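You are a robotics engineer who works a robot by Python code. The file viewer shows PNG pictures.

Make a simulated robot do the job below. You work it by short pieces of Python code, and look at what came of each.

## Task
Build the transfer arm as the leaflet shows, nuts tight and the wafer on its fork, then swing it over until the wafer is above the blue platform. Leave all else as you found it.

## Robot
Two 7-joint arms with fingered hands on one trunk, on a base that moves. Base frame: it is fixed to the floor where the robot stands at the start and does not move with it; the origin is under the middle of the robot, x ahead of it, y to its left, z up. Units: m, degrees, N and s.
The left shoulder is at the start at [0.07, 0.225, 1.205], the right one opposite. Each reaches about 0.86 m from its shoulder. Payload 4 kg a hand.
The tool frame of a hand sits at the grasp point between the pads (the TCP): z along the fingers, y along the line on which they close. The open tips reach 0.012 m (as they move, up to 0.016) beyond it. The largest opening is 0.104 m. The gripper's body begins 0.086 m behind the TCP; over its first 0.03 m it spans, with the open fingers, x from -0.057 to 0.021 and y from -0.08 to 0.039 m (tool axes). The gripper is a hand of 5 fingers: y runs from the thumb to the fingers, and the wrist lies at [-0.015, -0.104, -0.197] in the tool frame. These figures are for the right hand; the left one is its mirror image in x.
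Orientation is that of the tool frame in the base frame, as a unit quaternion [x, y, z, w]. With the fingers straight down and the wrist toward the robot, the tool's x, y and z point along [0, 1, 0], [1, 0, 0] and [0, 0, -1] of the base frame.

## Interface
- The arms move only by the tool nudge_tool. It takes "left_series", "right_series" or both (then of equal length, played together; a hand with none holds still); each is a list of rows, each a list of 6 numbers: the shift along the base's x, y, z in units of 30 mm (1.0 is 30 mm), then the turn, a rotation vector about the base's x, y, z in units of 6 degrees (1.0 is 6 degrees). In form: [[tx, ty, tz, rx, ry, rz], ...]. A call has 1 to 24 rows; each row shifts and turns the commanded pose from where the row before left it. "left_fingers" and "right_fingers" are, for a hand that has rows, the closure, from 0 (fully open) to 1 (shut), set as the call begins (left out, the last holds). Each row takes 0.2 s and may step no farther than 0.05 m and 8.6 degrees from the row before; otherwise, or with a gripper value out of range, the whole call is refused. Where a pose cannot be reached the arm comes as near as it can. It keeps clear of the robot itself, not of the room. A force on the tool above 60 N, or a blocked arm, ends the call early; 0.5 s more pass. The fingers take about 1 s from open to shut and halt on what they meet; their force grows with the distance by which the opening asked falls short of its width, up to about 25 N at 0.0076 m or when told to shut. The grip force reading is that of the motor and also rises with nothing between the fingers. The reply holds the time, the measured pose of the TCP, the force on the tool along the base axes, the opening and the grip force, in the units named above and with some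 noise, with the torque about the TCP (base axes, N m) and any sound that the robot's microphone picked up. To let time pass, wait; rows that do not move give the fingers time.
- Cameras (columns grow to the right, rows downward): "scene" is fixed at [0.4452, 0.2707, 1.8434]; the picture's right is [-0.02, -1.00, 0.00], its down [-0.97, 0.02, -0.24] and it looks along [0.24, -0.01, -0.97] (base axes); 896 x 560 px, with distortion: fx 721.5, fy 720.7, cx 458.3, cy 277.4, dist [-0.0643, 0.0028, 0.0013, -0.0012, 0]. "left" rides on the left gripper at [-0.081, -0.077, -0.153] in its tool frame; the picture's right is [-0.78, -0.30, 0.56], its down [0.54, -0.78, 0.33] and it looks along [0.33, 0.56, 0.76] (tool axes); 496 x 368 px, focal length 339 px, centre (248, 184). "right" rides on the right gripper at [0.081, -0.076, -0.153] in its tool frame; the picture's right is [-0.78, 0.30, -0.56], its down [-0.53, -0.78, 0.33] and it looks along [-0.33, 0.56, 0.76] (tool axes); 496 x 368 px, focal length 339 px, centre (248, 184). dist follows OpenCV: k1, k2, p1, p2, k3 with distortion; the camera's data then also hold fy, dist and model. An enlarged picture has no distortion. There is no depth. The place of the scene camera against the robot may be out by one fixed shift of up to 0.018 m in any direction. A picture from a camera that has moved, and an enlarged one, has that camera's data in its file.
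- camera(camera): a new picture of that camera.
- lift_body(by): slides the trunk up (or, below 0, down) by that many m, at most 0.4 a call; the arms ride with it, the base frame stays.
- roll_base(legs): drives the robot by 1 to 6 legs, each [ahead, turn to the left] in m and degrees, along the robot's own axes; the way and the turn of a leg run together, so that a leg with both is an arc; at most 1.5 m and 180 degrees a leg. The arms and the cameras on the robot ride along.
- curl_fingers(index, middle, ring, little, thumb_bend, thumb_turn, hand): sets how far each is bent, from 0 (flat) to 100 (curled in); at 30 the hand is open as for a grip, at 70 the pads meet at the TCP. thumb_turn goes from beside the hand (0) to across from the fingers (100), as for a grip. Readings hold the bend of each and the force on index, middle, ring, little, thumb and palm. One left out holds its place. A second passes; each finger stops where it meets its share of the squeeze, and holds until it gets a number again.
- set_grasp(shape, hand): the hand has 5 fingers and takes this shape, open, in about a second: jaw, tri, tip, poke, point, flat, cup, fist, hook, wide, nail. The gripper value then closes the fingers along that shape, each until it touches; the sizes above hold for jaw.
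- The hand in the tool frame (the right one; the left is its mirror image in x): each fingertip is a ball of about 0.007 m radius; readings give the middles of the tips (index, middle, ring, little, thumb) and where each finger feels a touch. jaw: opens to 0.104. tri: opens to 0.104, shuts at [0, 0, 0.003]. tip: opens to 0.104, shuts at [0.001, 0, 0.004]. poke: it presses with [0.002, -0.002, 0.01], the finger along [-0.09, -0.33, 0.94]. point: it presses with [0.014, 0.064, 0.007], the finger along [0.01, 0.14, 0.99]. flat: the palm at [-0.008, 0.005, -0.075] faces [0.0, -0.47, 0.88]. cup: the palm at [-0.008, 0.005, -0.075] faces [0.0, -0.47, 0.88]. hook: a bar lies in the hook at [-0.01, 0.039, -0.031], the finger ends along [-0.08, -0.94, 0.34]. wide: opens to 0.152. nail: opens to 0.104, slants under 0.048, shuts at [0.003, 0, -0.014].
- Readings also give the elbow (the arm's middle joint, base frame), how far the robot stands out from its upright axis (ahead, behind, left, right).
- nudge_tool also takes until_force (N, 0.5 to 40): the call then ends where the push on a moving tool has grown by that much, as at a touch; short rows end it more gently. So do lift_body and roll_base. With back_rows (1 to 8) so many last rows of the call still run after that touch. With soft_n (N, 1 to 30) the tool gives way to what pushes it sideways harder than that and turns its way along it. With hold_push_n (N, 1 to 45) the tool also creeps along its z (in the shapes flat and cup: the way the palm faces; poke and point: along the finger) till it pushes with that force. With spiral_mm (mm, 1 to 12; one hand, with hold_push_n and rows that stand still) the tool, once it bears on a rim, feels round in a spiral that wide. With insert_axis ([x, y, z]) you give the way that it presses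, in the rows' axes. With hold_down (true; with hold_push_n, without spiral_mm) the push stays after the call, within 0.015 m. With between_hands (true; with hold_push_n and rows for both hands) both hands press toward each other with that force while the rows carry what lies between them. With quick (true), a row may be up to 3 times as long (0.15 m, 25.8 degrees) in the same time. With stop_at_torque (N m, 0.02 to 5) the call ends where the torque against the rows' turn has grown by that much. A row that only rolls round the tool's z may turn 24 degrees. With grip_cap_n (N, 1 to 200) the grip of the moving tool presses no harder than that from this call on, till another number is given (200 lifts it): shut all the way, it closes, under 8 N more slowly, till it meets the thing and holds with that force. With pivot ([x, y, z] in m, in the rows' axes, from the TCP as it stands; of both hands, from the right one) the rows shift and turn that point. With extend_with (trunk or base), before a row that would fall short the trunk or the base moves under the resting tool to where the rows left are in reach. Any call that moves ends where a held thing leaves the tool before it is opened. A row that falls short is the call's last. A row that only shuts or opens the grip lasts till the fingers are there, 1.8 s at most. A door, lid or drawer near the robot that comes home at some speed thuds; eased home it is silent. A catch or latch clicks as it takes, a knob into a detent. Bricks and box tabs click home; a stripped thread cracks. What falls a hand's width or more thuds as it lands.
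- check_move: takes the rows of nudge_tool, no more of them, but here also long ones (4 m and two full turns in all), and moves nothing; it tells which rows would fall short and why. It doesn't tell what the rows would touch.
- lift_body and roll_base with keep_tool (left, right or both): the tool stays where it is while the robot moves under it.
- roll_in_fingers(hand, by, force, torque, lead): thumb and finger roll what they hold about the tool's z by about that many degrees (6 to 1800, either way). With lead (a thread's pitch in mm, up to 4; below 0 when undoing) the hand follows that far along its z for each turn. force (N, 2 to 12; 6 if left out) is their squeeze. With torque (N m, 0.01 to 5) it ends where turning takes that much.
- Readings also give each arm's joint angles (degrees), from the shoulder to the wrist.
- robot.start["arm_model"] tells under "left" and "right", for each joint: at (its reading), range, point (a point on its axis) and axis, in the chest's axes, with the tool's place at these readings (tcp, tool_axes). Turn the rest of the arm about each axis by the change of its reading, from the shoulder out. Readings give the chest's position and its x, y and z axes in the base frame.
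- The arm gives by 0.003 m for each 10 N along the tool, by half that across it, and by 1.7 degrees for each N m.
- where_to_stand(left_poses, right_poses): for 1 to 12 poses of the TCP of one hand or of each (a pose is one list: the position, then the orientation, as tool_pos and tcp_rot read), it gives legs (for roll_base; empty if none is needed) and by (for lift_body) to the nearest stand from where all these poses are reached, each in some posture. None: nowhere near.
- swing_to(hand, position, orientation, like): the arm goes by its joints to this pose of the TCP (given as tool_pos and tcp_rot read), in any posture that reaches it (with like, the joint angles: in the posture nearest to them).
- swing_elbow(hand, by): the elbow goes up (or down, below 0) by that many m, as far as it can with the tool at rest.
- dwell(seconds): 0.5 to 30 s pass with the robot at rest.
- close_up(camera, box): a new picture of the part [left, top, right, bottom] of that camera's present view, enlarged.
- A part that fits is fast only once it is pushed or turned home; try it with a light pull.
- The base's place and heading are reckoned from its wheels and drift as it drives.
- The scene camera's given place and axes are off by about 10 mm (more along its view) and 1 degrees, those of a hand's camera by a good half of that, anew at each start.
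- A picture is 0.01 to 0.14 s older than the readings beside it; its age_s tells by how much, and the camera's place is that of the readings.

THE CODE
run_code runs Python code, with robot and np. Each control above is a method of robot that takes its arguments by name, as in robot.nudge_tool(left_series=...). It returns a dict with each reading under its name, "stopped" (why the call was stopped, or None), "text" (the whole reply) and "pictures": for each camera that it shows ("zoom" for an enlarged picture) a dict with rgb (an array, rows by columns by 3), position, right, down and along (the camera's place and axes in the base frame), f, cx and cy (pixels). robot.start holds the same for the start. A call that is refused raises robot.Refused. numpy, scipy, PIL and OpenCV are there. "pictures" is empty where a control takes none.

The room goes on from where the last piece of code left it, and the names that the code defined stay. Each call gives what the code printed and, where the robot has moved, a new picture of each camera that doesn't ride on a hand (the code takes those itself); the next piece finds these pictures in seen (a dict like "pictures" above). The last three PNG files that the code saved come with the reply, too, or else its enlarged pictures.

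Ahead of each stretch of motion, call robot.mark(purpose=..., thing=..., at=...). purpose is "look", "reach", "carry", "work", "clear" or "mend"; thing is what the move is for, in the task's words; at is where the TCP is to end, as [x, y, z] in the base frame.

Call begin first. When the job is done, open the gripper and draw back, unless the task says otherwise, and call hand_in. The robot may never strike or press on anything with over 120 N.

Request:
begin()

```text
The code runs in /workdir/runs/start0.
time_s: 0.0
left_tool_pos: [0.3878, 0.4716, 1.0698]
left_tcp_rot: [0.707, 0.707, 0.0, 0.0]
left_contact_force: [0.3, 0.0, 0.1]
left_moment: [0.02, -0.03, 0.0]
left_finger_gap: 0.1037
left_grasp_force: 0.0
left_shape: jaw
left_bend: [30.0, 30.0, 30.0, 30.0, 30.0, 97.0]
left_finger forces: [0.1, 0.0, 0.0, 0.0, 0.0, 0.0]
left_fingertips: [[-0.0065, 0.0578, 0.0029], [0.0116, 0.0587, 0.0041], [0.0288, 0.0608, 0.0003], [0.0427, 0.0576, -0.0198], [0.0005, -0.0587, 0.0011]]
left_joint angles: [-10.6, 61.0, 47.3, 122.5, 71.7, -96.8, 9.9]
left_elbow: [0.0569, 0.52, 1.0558]
right_tool_pos: [0.5293, 0.0417, 1.1091]
right_tcp_rot: [0.707, 0.707, 0.0, 0.0]
right_contact_force: [1.0, 0.0, -0.4]
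right_moment: [-0.04, 0.01, -0.01]
right_finger_gap: 0.1036
right_grasp_force: 0.1
right_shape: jaw
right_bend: [30.0, 30.0, 30.0, 30.0, 30.0, 97.0]
right_finger forces: [0.1, 0.0, 0.1, 0.0, 0.0, 0.0]
right_fingertips: [[0.0059, 0.058, 0.0025], [-0.011, 0.0599, 0.0043], [-0.0287, 0.0591, -0.0002], [-0.0428, 0.0564, -0.019], [-0.0005, -0.0587, 0.0016]]
right_joint angles: [88.2, 10.1, -69.9, 98.9, -127.2, 105.0, -103.2]
right_elbow: [0.3979, -0.2668, 1.2026]
trunk travel left (down, up): [-0.7, 0.24]
robot x, y, heading: [0.0005, -0.0029, 0.1]
stands out: [0.605, 0.27, 0.589, 0.326]
chest position: [0.0015, -0.0008, 1.205]
chest axes: [[1.0, 0.0, -0.0002], [0.0, 1.0, -0.0002], [0.0002, 0.0002, 1.0]]
at 0 s; pictures: scene
```

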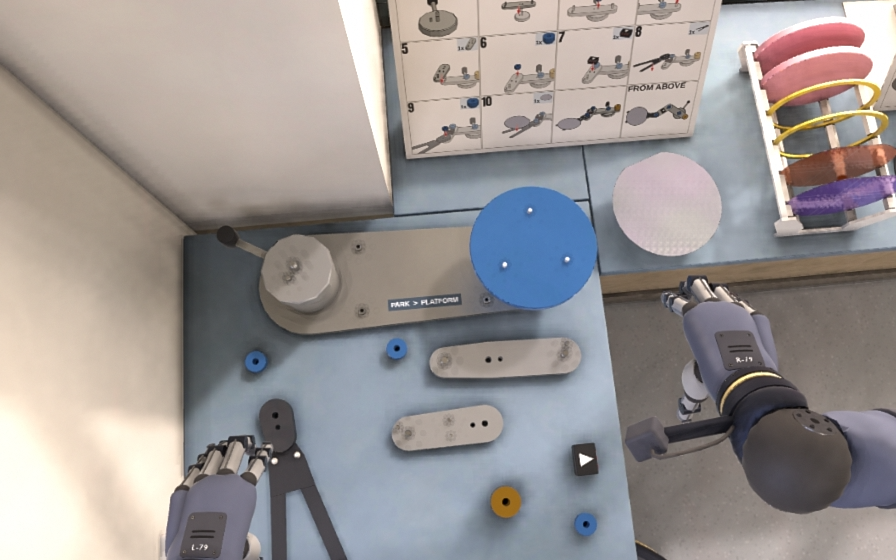

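```python
import numpy as np
from PIL import Image
print(robot.start.keys())
print(robot.start['arm_model'])
p=robot.start['pictures']['scene']
print({k:v for k,v in p.items() if k!='rgb'})
r=robot.close_up(camera='scene',box=[385,0,735,170])
print(r['text'])
r=robot.close_up(camera='scene',box=[390,0,560,106])
r=robot.close_up(camera='scene',box=[550,0,720,106])
```

```text
dict_keys(['stopped', 'text', 'time_s', 'left_tool_pos', 'left_tcp_rot', 'left_contact_force', 'left_moment', 'left_finger_gap', 'left_grasp_force', 'left_shape', 'left_bend', 'left_finger forces', 'left_fingertips', 'left_joint angles', 'left_elbow', 'right_tool_pos', 'right_tcp_rot', 'right_contact_force', 'right_moment', 'right_finger_gap', 'right_grasp_force', 'right_shape', 'right_bend', 'right_finger forces', 'right_fingertips', 'right_joint angles', 'right_elbow', 'trunk travel left (down, up)', 'robot x, y, heading', 'stands out', 'chest position', 'chest axes', 'pictures', 'arm_model'])
{'left': {'at': [-10.57, 61.02, 47.27, 122.51, 71.75, -96.83, 9.85], 'range': [[-66.0, 170.0], [-23.0, 147.0], [-147.0, 147.0], [2.0, 144.0], [-164.0, 164.0], [-115.0, 115.0], [-172.0, 172.0]], 'point': [[0.0698, 0.1548, 0.0001], [0.0698, 0.2248, 0.0001], [0.061, 0.3114, -0.047], [0.0562, 0.5206, -0.1468], [0.1335, 0.5223, -0.0816], [0.2831, 0.4864, 0.0626], [0.3162, 0.4864, 0.0187]], 'axis': [[0.0, -1.0, -0.0002], [0.983, 0.0, -0.1833], [0.0888, -0.8749, 0.476], [0.6133, -0.3285, -0.7182], [-0.7096, 0.1702, -0.6838], [-0.1374, -0.9852, -0.1027], [-0.6019, 0.0006, 0.7986]], 'slides': [False, False, False, False, False, False, False], 'tcp': [0.3875, 0.4713, -0.1347], 'tool_axes': [[0.0007, 1.0, -0.0002], [1.0, -0.0007, 0.0001], [0.0001, -0.0002, -1.0]]}, 'right': {'at': [88.21, 10.11, -69.92, 98.92, -127.16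, 104.95, -103.19], 'range': [[-66.0, 170.0], [-23.0, 147.0], [-147.0, 147.0], [2.0, 144.0], [-164.0, 164.0], [-115.0, 115.0], [-172.0, 172.0]], 'point': [[0.0698, -0.1552, 0.0], [0.0698, -0.2252, 0.0], [0.1672, -0.2426, -0.003], [0.398, -0.2647, -0.0033], [0.4201, -0.172, 0.0307], [0.4245, 0.0263, 0.1022], [0.4576, 0.0263, 0.0582]], 'axis': [[0.0, -1.0, -0.0002], [-0.0311, 0.0002, -0.9995], [0.984, -0.1756, -0.0307], [-0.031, -0.3382, 0.9406], [0.0208, 0.9406, 0.3389], [-0.7776, 0.2283, -0.5858], [0.6017, 0.0002, -0.7987]], 'slides': [False, False, False, False, False, False, False], 'tcp': [0.5289, 0.0413, -0.0951], 'tool_axes': [[0.0, 1.0, 0.0002], [1.0, 0.0, -0.0001], [-0.0001, 0.0002, -1.0]]}}
{'position': array([0.4452, 0.2707, 1.8434]), 'right': array([-0.0248, -0.9997,  0.    ]), 'down': array([-0.9703,  0.0241, -0.2407]), 'along': array([ 0.2406, -0.006 , -0.9706]), 'f': 721.5, 'cx': 458.3, 'cy': 277.4, 'fy': 720.7, 'dist': array([-0.0643,  0.0028,  0.0013, -0.0012,  0.    ]), 'model': 'radial', 'age_s': 0.055}
2.51 times; it has an f, cx and cy of its own
at 0 s; pictures: 002_zoom.png, 003_zoom.png, 004_zoom.png
```

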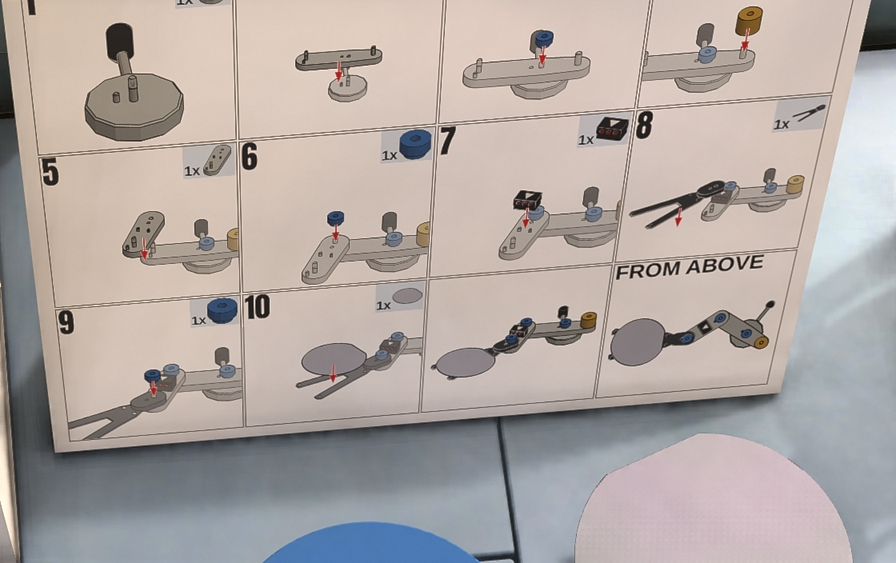

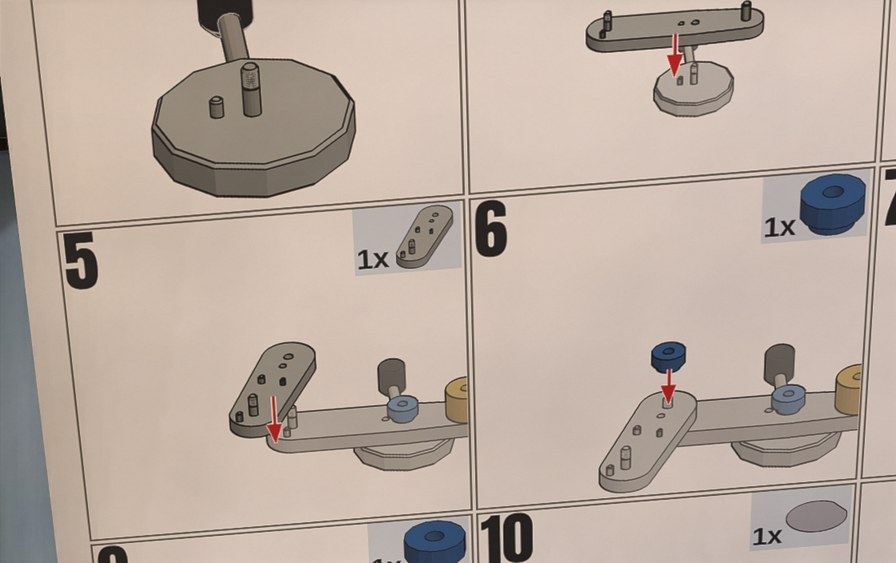

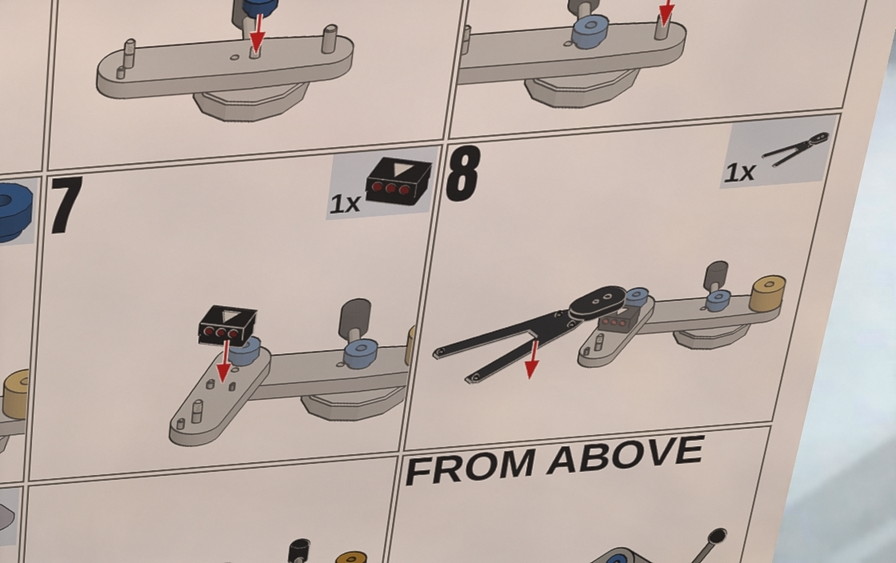

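```python
r=robot.close_up(camera='scene',box=[400,70,560,170])
r=robot.close_up(camera='scene',box=[550,60,710,160])
r=robot.close_up(camera='scene',box=[615,75,715,140])
```

```text
at 0 s; pictures: 005_zoom.png, 006_zoom.png, 007_zoom.png
```

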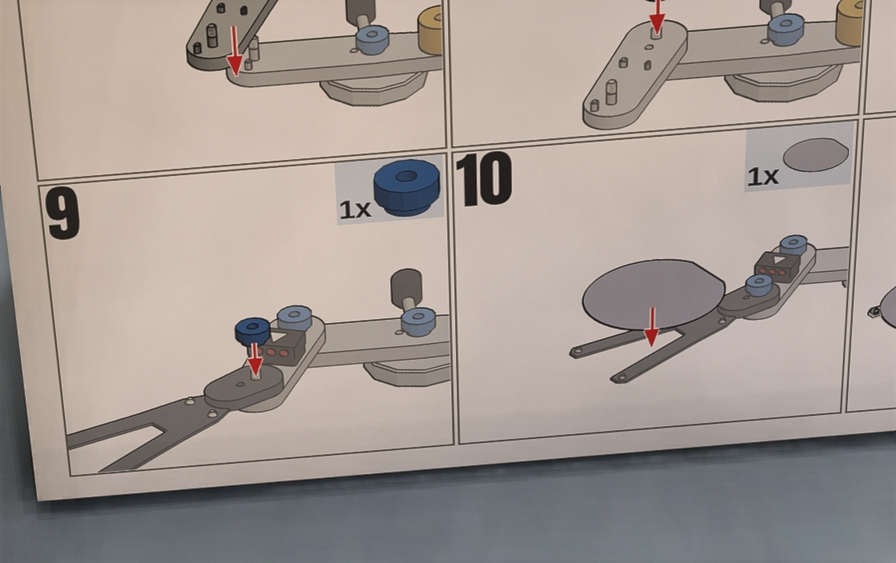

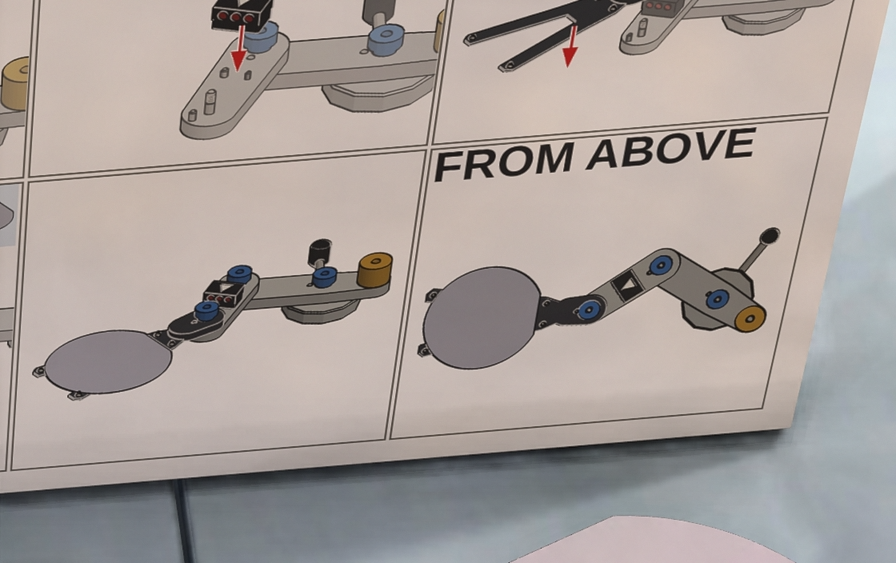

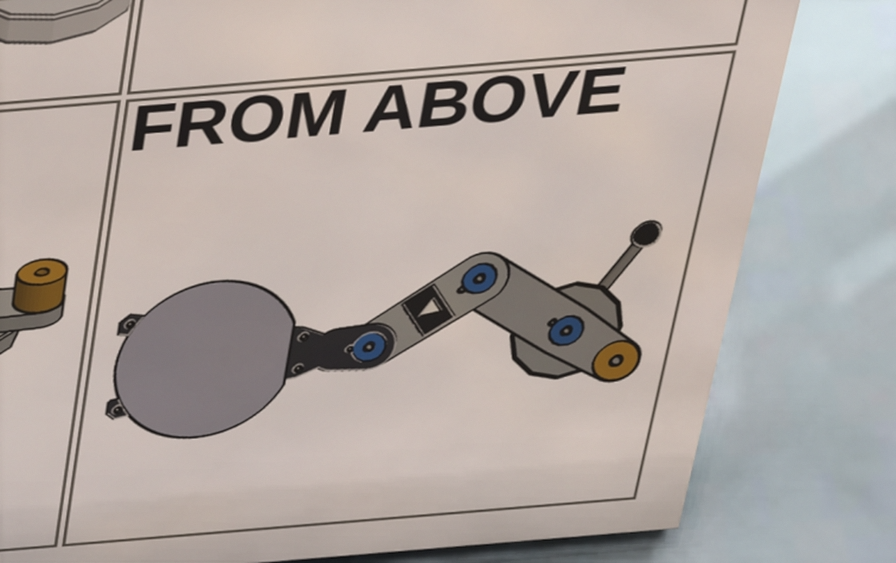

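```python
r=robot.close_up(camera='scene',box=[200,210,400,345])
r=robot.close_up(camera='scene',box=[380,320,610,465])
r=robot.close_up(camera='scene',box=[460,420,660,560])
```

```text
at 0 s; pictures: 008_zoom.png, 009_zoom.png, 010_zoom.png
```

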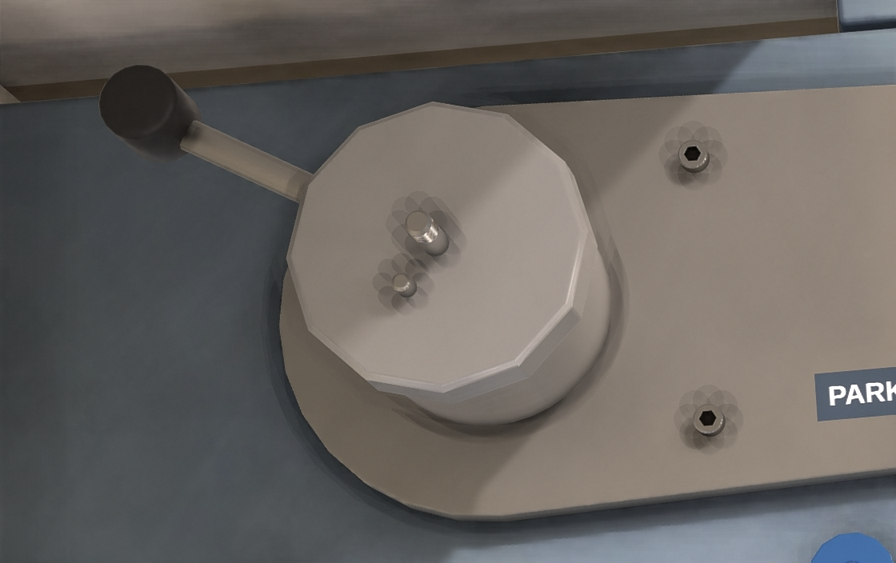

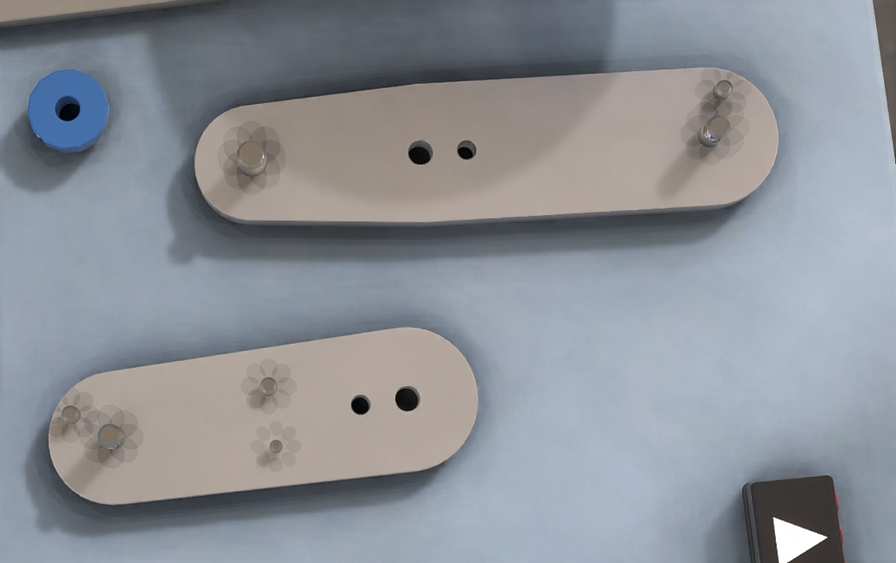

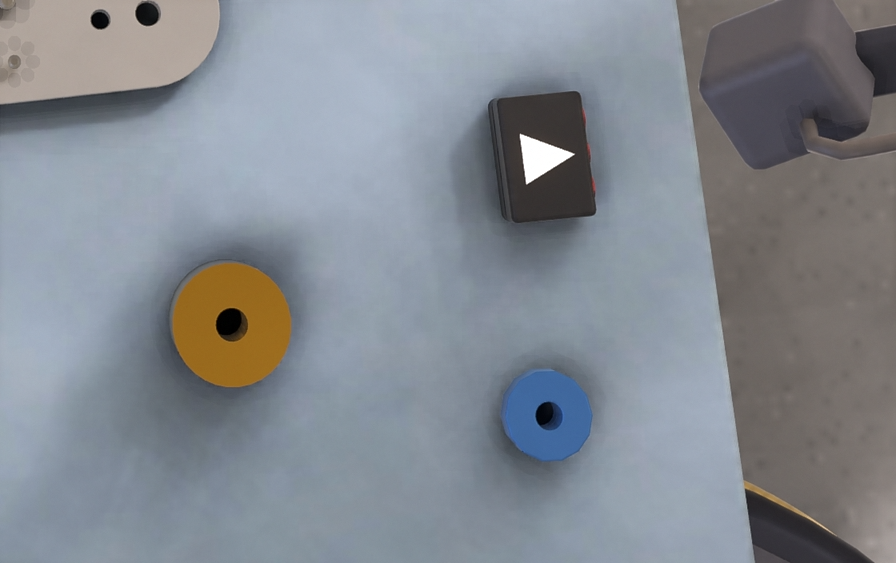

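```python
import os
def save(p,name,scale=1):
    im=Image.fromarray(p['rgb'])
    if scale!=1: im=im.resize((int(im.width*scale),int(im.height*scale)),Image.LANCZOS)
    im.save(name)
r=robot.close_up(camera='scene',box=[200,380,440,560]); save(r['pictures']['zoom'],'a.png')
rl=robot.camera(camera='left'); save(rl['pictures']['left'],'b.png',2)
rr=robot.camera(camera='right'); save(rr['pictures']['right'],'c.png',2)
print({k:v for k,v in rl['pictures']['left'].items() if k!='rgb'})
print({k:v for k,v in rr['pictures']['right'].items() if k!='rgb'})
```

```text
{'position': array([0.3123, 0.3896, 1.2216]), 'right': array([-0.2954, -0.7763, -0.5569]), 'down': array([-0.7764,  0.5348, -0.3334]), 'along': array([ 0.5567,  0.3339, -0.7607]), 'f': 339.1, 'cx': 248.0, 'cy': 184.0, 'age_s': 0.04}
{'position': array([0.4525, 0.1214, 1.2635]), 'right': array([ 0.297 , -0.7757,  0.5568]), 'down': array([-0.7778, -0.5348, -0.3302]), 'along': array([ 0.554 , -0.335 , -0.7622]), 'f': 339.1, 'cx': 248.0, 'cy': 184.0, 'age_s': 0.037}
at 0 s; pictures: a.png, b.png, c.png
```

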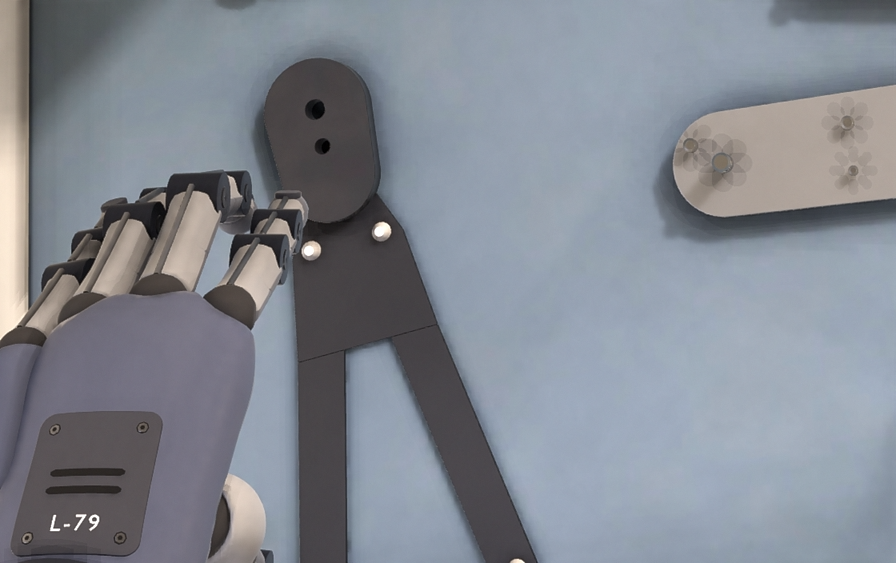

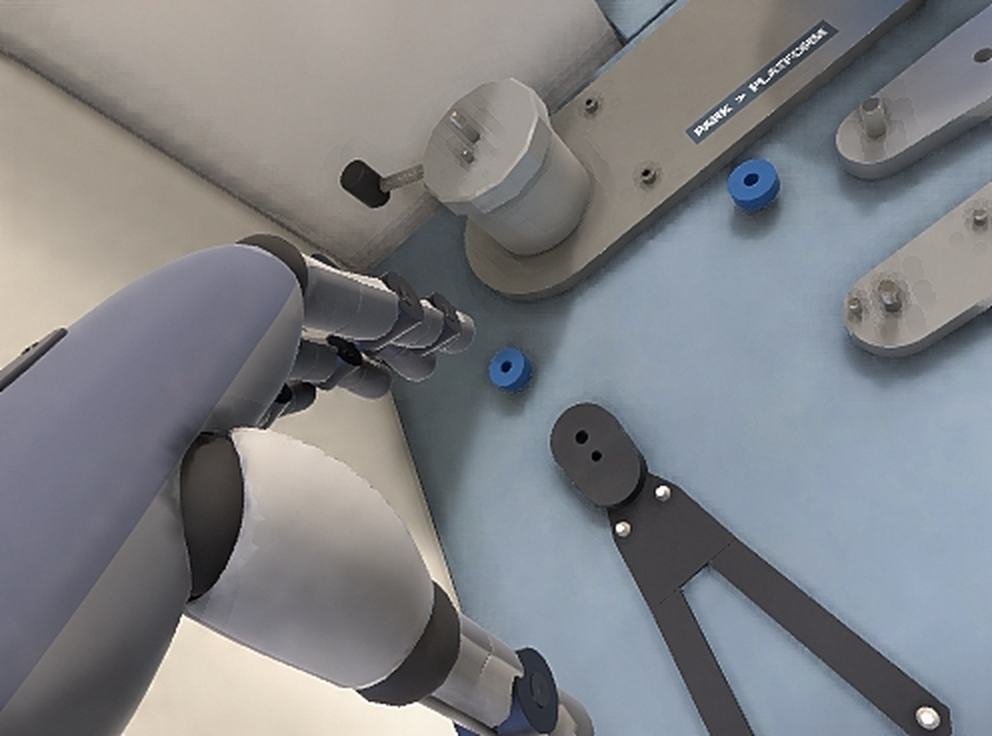

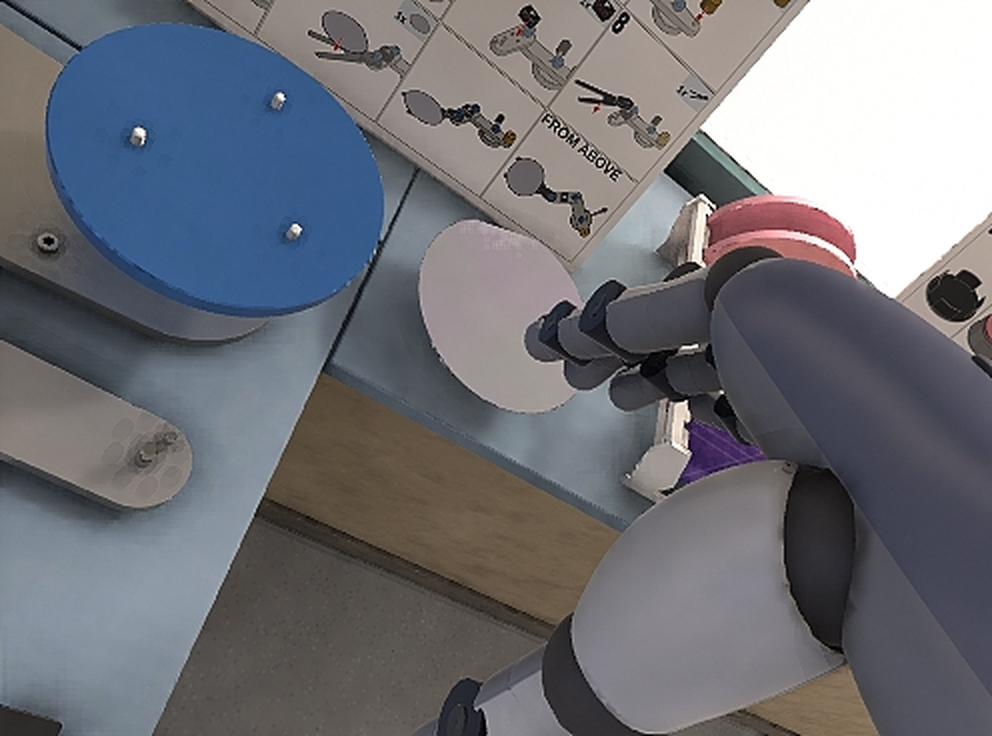

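```python
import cv2
from scipy.spatial.transform import Rotation as Rot
def ray(p,u,v):
    if 'dist' in p and p.get('dist') is not None and np.any(p['dist']):
        K=np.array([[p['f'],0,p['cx']],[0,p.get('fy',p['f']),p['cy']],[0,0,1]])
        x,y=cv2.undistortPoints(np.array([[[u,v]]],float),K,np.array(p['dist']))[0,0]
    else:
        x=(u-p['cx'])/p['f']; y=(v-p['cy'])/p.get('fy',p['f'])
    d=x*np.array(p['right'])+y*np.array(p['down'])+np.array(p['along'])
    return np.array(p['position'],float), d/np.linalg.norm(d)
def onz(p,u,v,z):
    o,d=ray(p,u,v); return o+d*(z-o[2])/d[2]
def proj(p,X):
    X=np.array(X,float)-p['position']
    c=np.array([X@p['right'],X@p['down'],X@p['along']])
    if 'dist' in p and p.get('dist') is not None and np.any(p['dist']):
        K=np.array([[p['f'],0,p['cx']],[0,p.get('fy',p['f']),p['cy']],[0,0,1]])
        return cv2.projectPoints(c.reshape(1,1,3),np.zeros(3),np.zeros(3),K,np.array(p['dist']))[0][0,0]
    return np.array([p['cx']+p['f']*c[0]/c[2],p['cy']+p.get('fy',p['f'])*c[1]/c[2]])
def tri(*obs):
    A=np.zeros((3,3));b=np.zeros(3);rs=[]
    for p,u,v in obs:
        o,d=ray(p,u,v);M=np.eye(3)-np.outer(d,d);A+=M;b+=M@o;rs.append((o,d))
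    X=np.linalg.solve(A,b)
    return X,[float(np.linalg.norm(np.cross(X-o,d))) for o,d in rs]
Z={}
def zoom(cam,box,name):
    r=robot.close_up(camera=cam,box=box); p=r['pictures']['zoom']; Z[name]=p; save(p,name+'.png'); return p
np.set_printoptions(precision=4,suppress=True)
zoom('left',[160,20,320,160],'L0hub')
zoom('left',[340,20,496,190],'L0links')
zoom('left',[230,160,400,300],'L0fork')
print({k:v for k,v in Z['L0hub'].items() if k!='rgb'})
```

```text
{'position': array([0.3123, 0.3896, 1.2216]), 'right': array([-0.2954, -0.7763, -0.5569]), 'down': array([-0.7764,  0.5348, -0.3334]), 'along': array([ 0.5567,  0.3339, -0.7607]), 'f': 891.4, 'cx': 269.0, 'cy': 431.1, 'age_s': 0.04}
at 0 s; pictures: L0hub.png, L0links.png, L0fork.png
```

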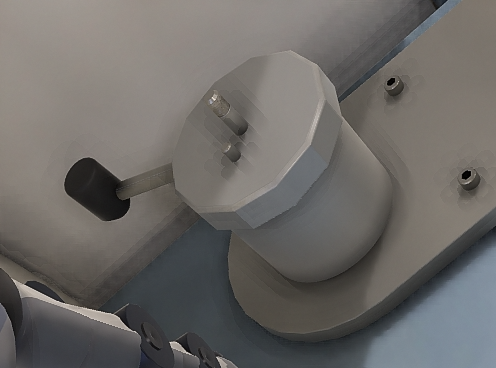

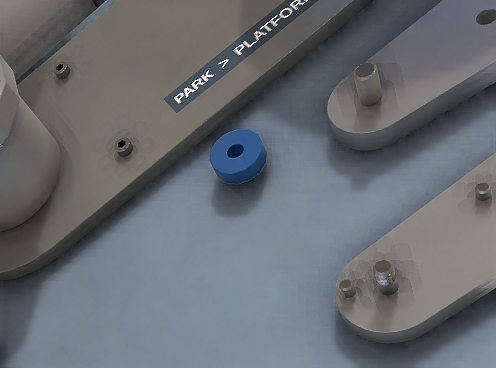

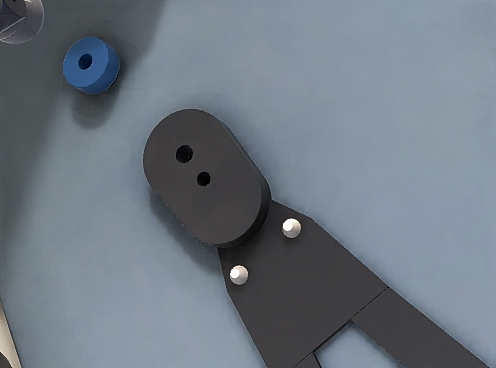

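```python
zoom('right',[0,0,210,180],'R0plat')
zoom('right',[190,90,330,220],'R0wafer')
zoom('right',[0,160,130,270],'R0link')
```

```text
at 0 s; pictures: R0plat.png, R0wafer.png, R0link.png
```

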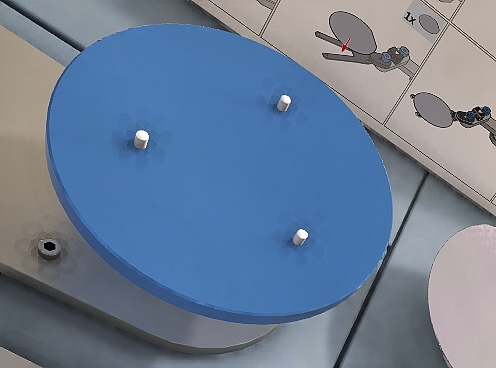

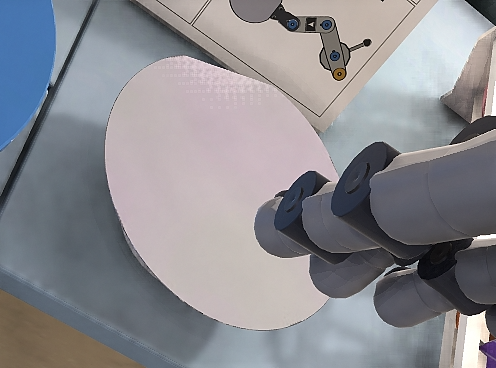

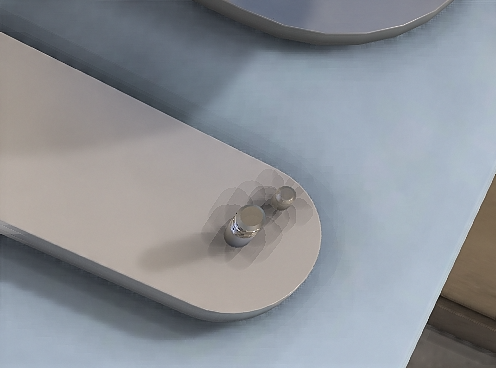

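```python
zoom('scene',[210,215,360,309],'Shub')
zoom('scene',[425,315,590,418],'Slong')
zoom('scene',[375,380,525,474],'Sshort')
```

```text
at 0 s; pictures: Shub.png, Slong.png, Sshort.png
```

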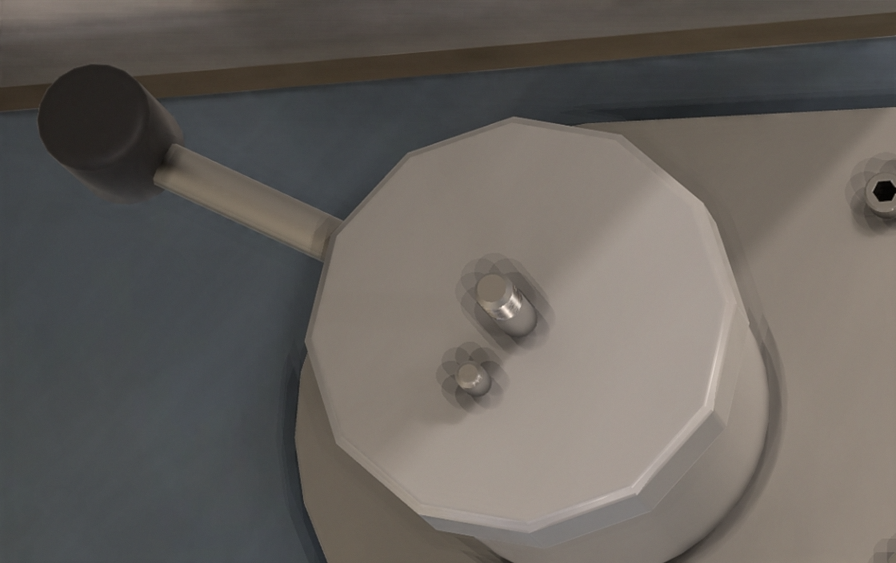

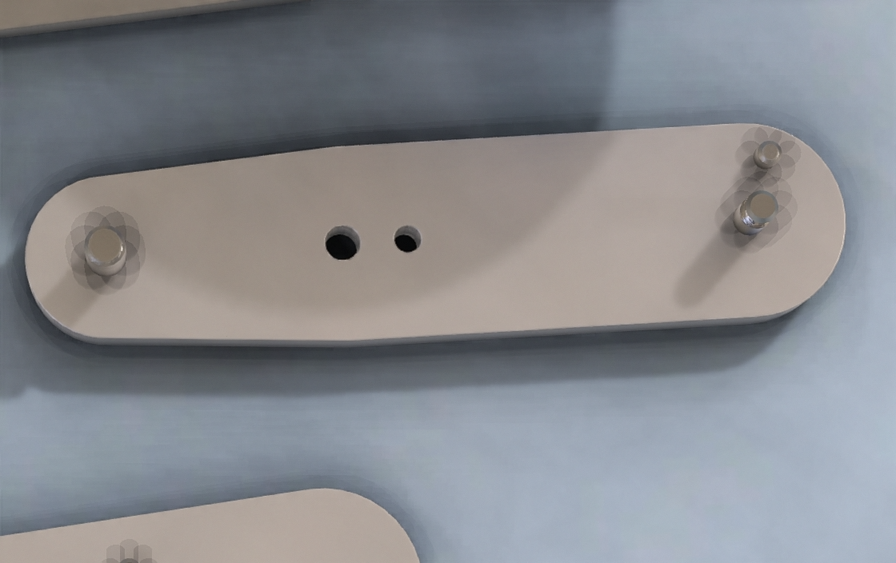

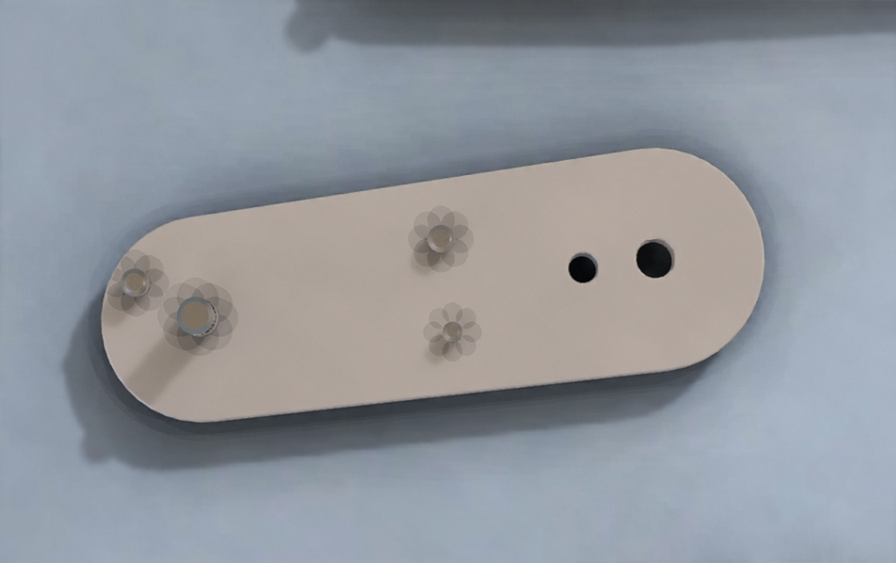

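```python
zoom('scene',[430,180,640,315],'Splat')
zoom('scene',[570,140,770,270],'Swafer')
zoom('scene',[215,340,415,470],'Sfork')
```

```text
at 0 s; pictures: Splat.png, Swafer.png, Sfork.png
```

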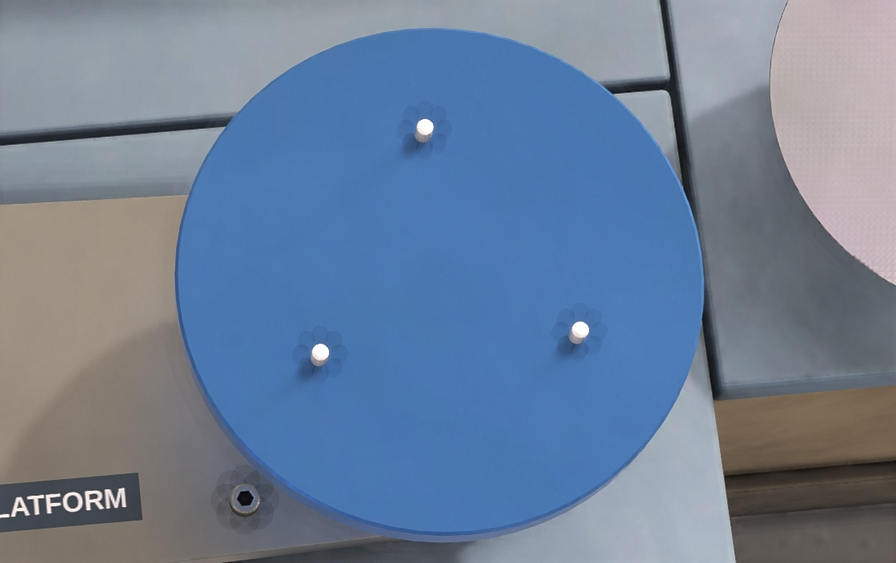

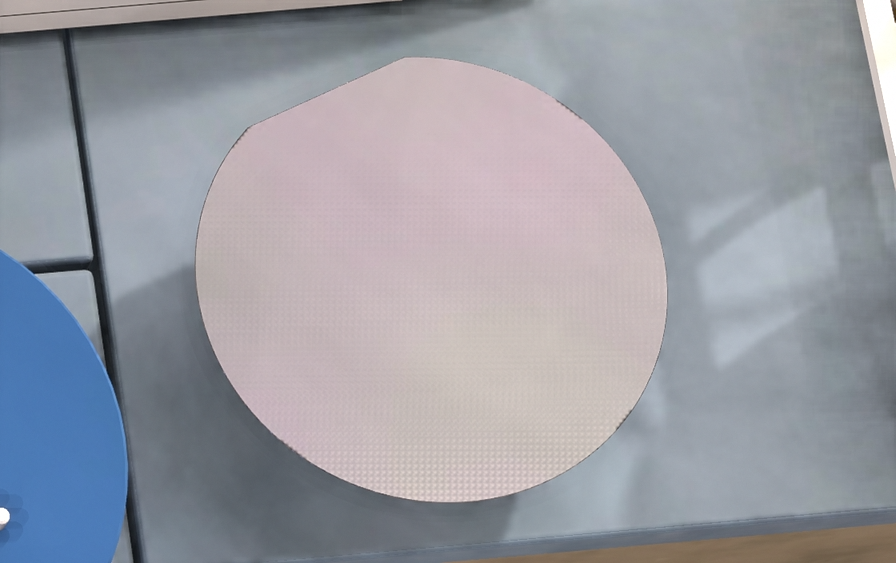

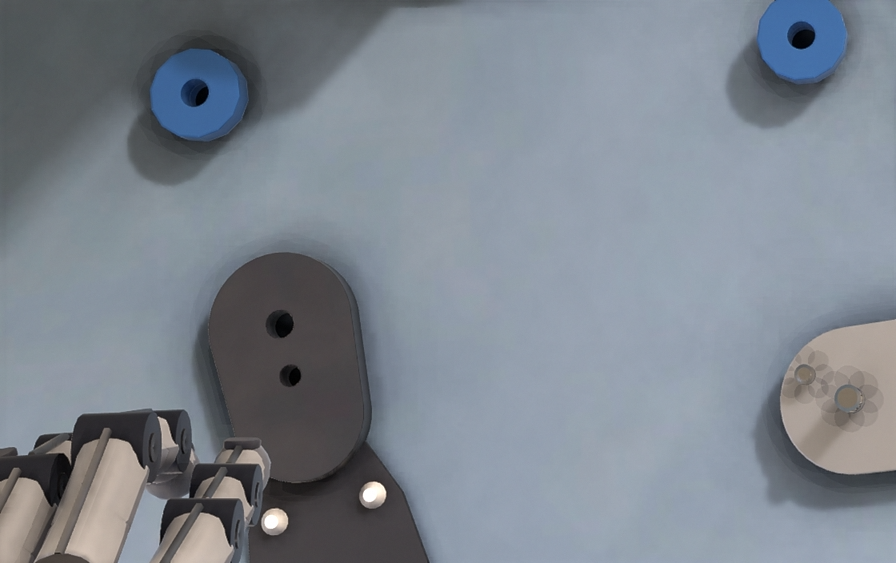

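```python
C={
'hubstud':[('Shub',493,291),('L0hub',214,97)],
'hubpin':[('Shub',470,376),('L0hub',228,146)],
'knob':[('Shub',92,116),('L0hub',82,175)],
'bolt1':[('Shub',884,191),('L0hub',392,82)],
'nutA':[('Sfork',195,92),('L0fork',85,61)],
'forkbig':[('Sfork',280,323),('L0fork',184,153)],
'forksm':[('Sfork',290,375),('L0fork',203,178)],
'bump1':[('Sfork',272,521),('L0fork',236,274)],
'bump2':[('Sfork',371,494),('L0fork',289,227)],
'nutB':[('Sfork',802,35),('L0links',235,151)],
'longplain':[('Slong',104,245),('L0links',365,70)],
'shortstud':[('Sshort',196,316),('L0links',384,267)],
'shortpin':[('Sshort',134,282),('L0links',346,285)],
'senspin':[('Sshort',440,238),('L0links',483,187)],
'longstud':[('Slong',762,205),('R0link',249,217)],
'longpin':[('Slong',768,152),('R0link',286,193)],
'pl1':[('Splat',425,127),('R0plat',285,99)],
'pl2':[('Splat',320,352),('R0plat',141,135)],
'pl3':[('Splat',580,329),('R0plat',302,234)],
'bolt4':[('Splat',245,498),('R0plat',48,246)],
'wflat1':[('Swafer',249,127),('R0wafer',181,56)],
'wflat2':[('Swafer',406,58),('R0wafer',274,85)],
}
for k,o in C.items():
    X,e=tri(*[(Z[n],u,v) for n,u,v in o]); print(k,X,np.round(e,4))
```

```text
hubstud [0.6873 0.4717 0.9618] [0.0036 0.0036]
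hubpin [0.6729 0.4803 0.9453] [0.0033 0.0033]
knob [0.7338 0.5648 0.9475] [0.0033 0.0033]
bolt1 [0.7384 0.4026 0.8553] [0.0041 0.0041]
nutA [0.5789 0.546  0.852 ] [0.0018 0.0018]
forkbig [0.5053 0.5183 0.8434] [0.0016 0.0016]
forksm [0.4889 0.5147 0.8428] [0.0016 0.0016]
bump1 [0.444  0.522  0.8318] [0.001 0.001]
bump2 [0.4514 0.4902 0.8319] [0.0016 0.0016]
nutB [0.5906 0.3484 0.8545] [0.0036 0.0036]
longplain [0.5685 0.2826 0.8785] [0.0044 0.0044]
shortstud [0.4741 0.3331 0.8737] [0.0039 0.0039]
shortpin [0.4827 0.3481 0.8587] [0.0037 0.0037]
senspin [0.4896 0.2788 0.8609] [0.0044 0.0044]
longstud [0.581  0.1174 0.8221] [0.0044 0.0044]
longpin [0.5983 0.112  0.8076] [0.0031 0.0031]
pl1 [0.7559 0.1701 0.9459] [0.0015 0.0015]
pl2 [0.682  0.2075 0.9437] [0.0035 0.0035]
pl3 [0.6918 0.1225 0.9354] [0.0005 0.0005]
bolt4 [0.6561 0.2285 0.8409] [0.0054 0.0054]
wflat1 [0.8419 0.0186 0.8765] [0.0015 0.0015]
wflat2 [ 0.8616 -0.036   0.8849] [0.0033 0.0033]
at 0 s; pictures: none, as the robot has not moved
```

```python
S0=robot.start['pictures']['scene']
for n,(u,v) in dict(tl=(184,237),l2=(183,480),back1=(392,217),tr=(589,202),r2=(602,280),r3=(635,558),cnt1=(602,276),cnt2=(895,248),pill=(392,205),leafL=(408,158),leafR=(692,136)).items():
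    print(n,onz(S0,u,v,0.83))
for z in (0.1,0.2,0.3): print('base',z,onz(S0,640,545,z),onz(S0,662,558,z))
print('counter foot',onz(S0,604,305,0.0),onz(S0,895,277,0.0))
AM=robot.start['arm_model']
def fk(side,q):
    m=AM[side]; R=np.eye(3); t=np.zeros(3); pts=[];axs=[]
    for i in range(7):
        a=np.array(m['axis'][i]); a=a/np.linalg.norm(a); p=np.array(m['point'][i])
        pts.append(R@p+t); axs.append(R@a)
        Ri=Rot.from_rotvec(a*np.radians(q[i]-m['at'][i])).as_matrix()
        t=R@(p-Ri@p)+t; R=R@Ri
    return R@np.array(m['tcp'])+t, R@np.array(m['tool_axes']).T, np.array(pts), np.array(axs)
for s in ('left','right'):
    p,R,pts,axs=fk(s,[0]*7); print(s,p,'\n',R,'\n',pts,'\n',axs)
zoom('scene',[560,440,760,560],'Sbase')
r=robot.camera(camera='scene'); save(r['pictures']['scene'],'s.png',1.6)
```

```text
tl [0.7684 0.6688 0.83  ]
l2 [0.42   0.6482 0.83  ]
back1 [0.791  0.3602 0.83  ]
tr [0.8076 0.0667 0.83  ]
r2 [0.6874 0.0561 0.83  ]
r3 [0.3042 0.0378 0.83  ]
cnt1 [0.6934 0.0557 0.83  ]
cnt2 [ 0.7262 -0.3929  0.83  ]
pill [0.8098 0.3601 0.83  ]
leafL [0.8846 0.3358 0.83  ]
leafR [ 0.912  -0.1008  0.83  ]
base 0.1 [ 0.2309 -0.1437  0.1   ] [ 0.2003 -0.1927  0.1   ]
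base 0.2 [ 0.2432 -0.1199  0.2   ] [ 0.2144 -0.1661  0.2   ]
base 0.3 [ 0.2555 -0.0962  0.3   ] [ 0.2284 -0.1396  0.3   ]
counter foot [ 0.8184 -0.1199  0.    ] [ 0.875  -0.9218  0.    ]
left [ 0.0345  0.2101 -0.8603] 
 [[-0.0001  0.7987 -0.6017]
 [ 1.      0.0003  0.0002]
 [ 0.0004 -0.6017 -0.7987]] 
 [[ 0.0698  0.1548  0.0001]
 [ 0.0698  0.2248  0.0001]
 [ 0.0698  0.2248 -0.0989]
 [ 0.0898  0.2249 -0.3298]
 [ 0.0698  0.2249 -0.429 ]
 [ 0.0699  0.225  -0.6398]
 [ 0.0699  0.225  -0.6948]] 
 [[ 0.     -1.     -0.0002]
 [ 1.     -0.      0.0001]
 [-0.0001 -0.0003  1.    ]
 [ 0.     -1.     -0.0003]
 [-0.     -0.0003  1.    ]
 [ 0.0001 -1.     -0.0003]
 [-0.0001 -0.0004  1.    ]]
right [ 0.0346 -0.2101 -0.8604] 
 [[-0.0001  0.7987 -0.6017]
 [ 1.      0.0001  0.    ]
 [ 0.0001 -0.6017 -0.7987]] 
 [[ 0.0698 -0.1552  0.    ]
 [ 0.0698 -0.2252 -0.    ]
 [ 0.0699 -0.2252 -0.099 ]
 [ 0.0899 -0.2252 -0.33  ]
 [ 0.0698 -0.2251 -0.4292]
 [ 0.0698 -0.2251 -0.64  ]
 [ 0.0699 -0.2251 -0.6951]] 
 [[ 0.     -1.     -0.0002]
 [-1.      0.     -0.0001]
 [ 0.0001  0.0001 -1.    ]
 [ 0.     -1.     -0.0001]
 [ 0.0001  0.0001 -1.    ]
 [ 0.0001 -1.     -0.0002]
 [ 0.0001  0.0001 -1.    ]]
at 0 s; pictures: Sbase.png, s.png
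```

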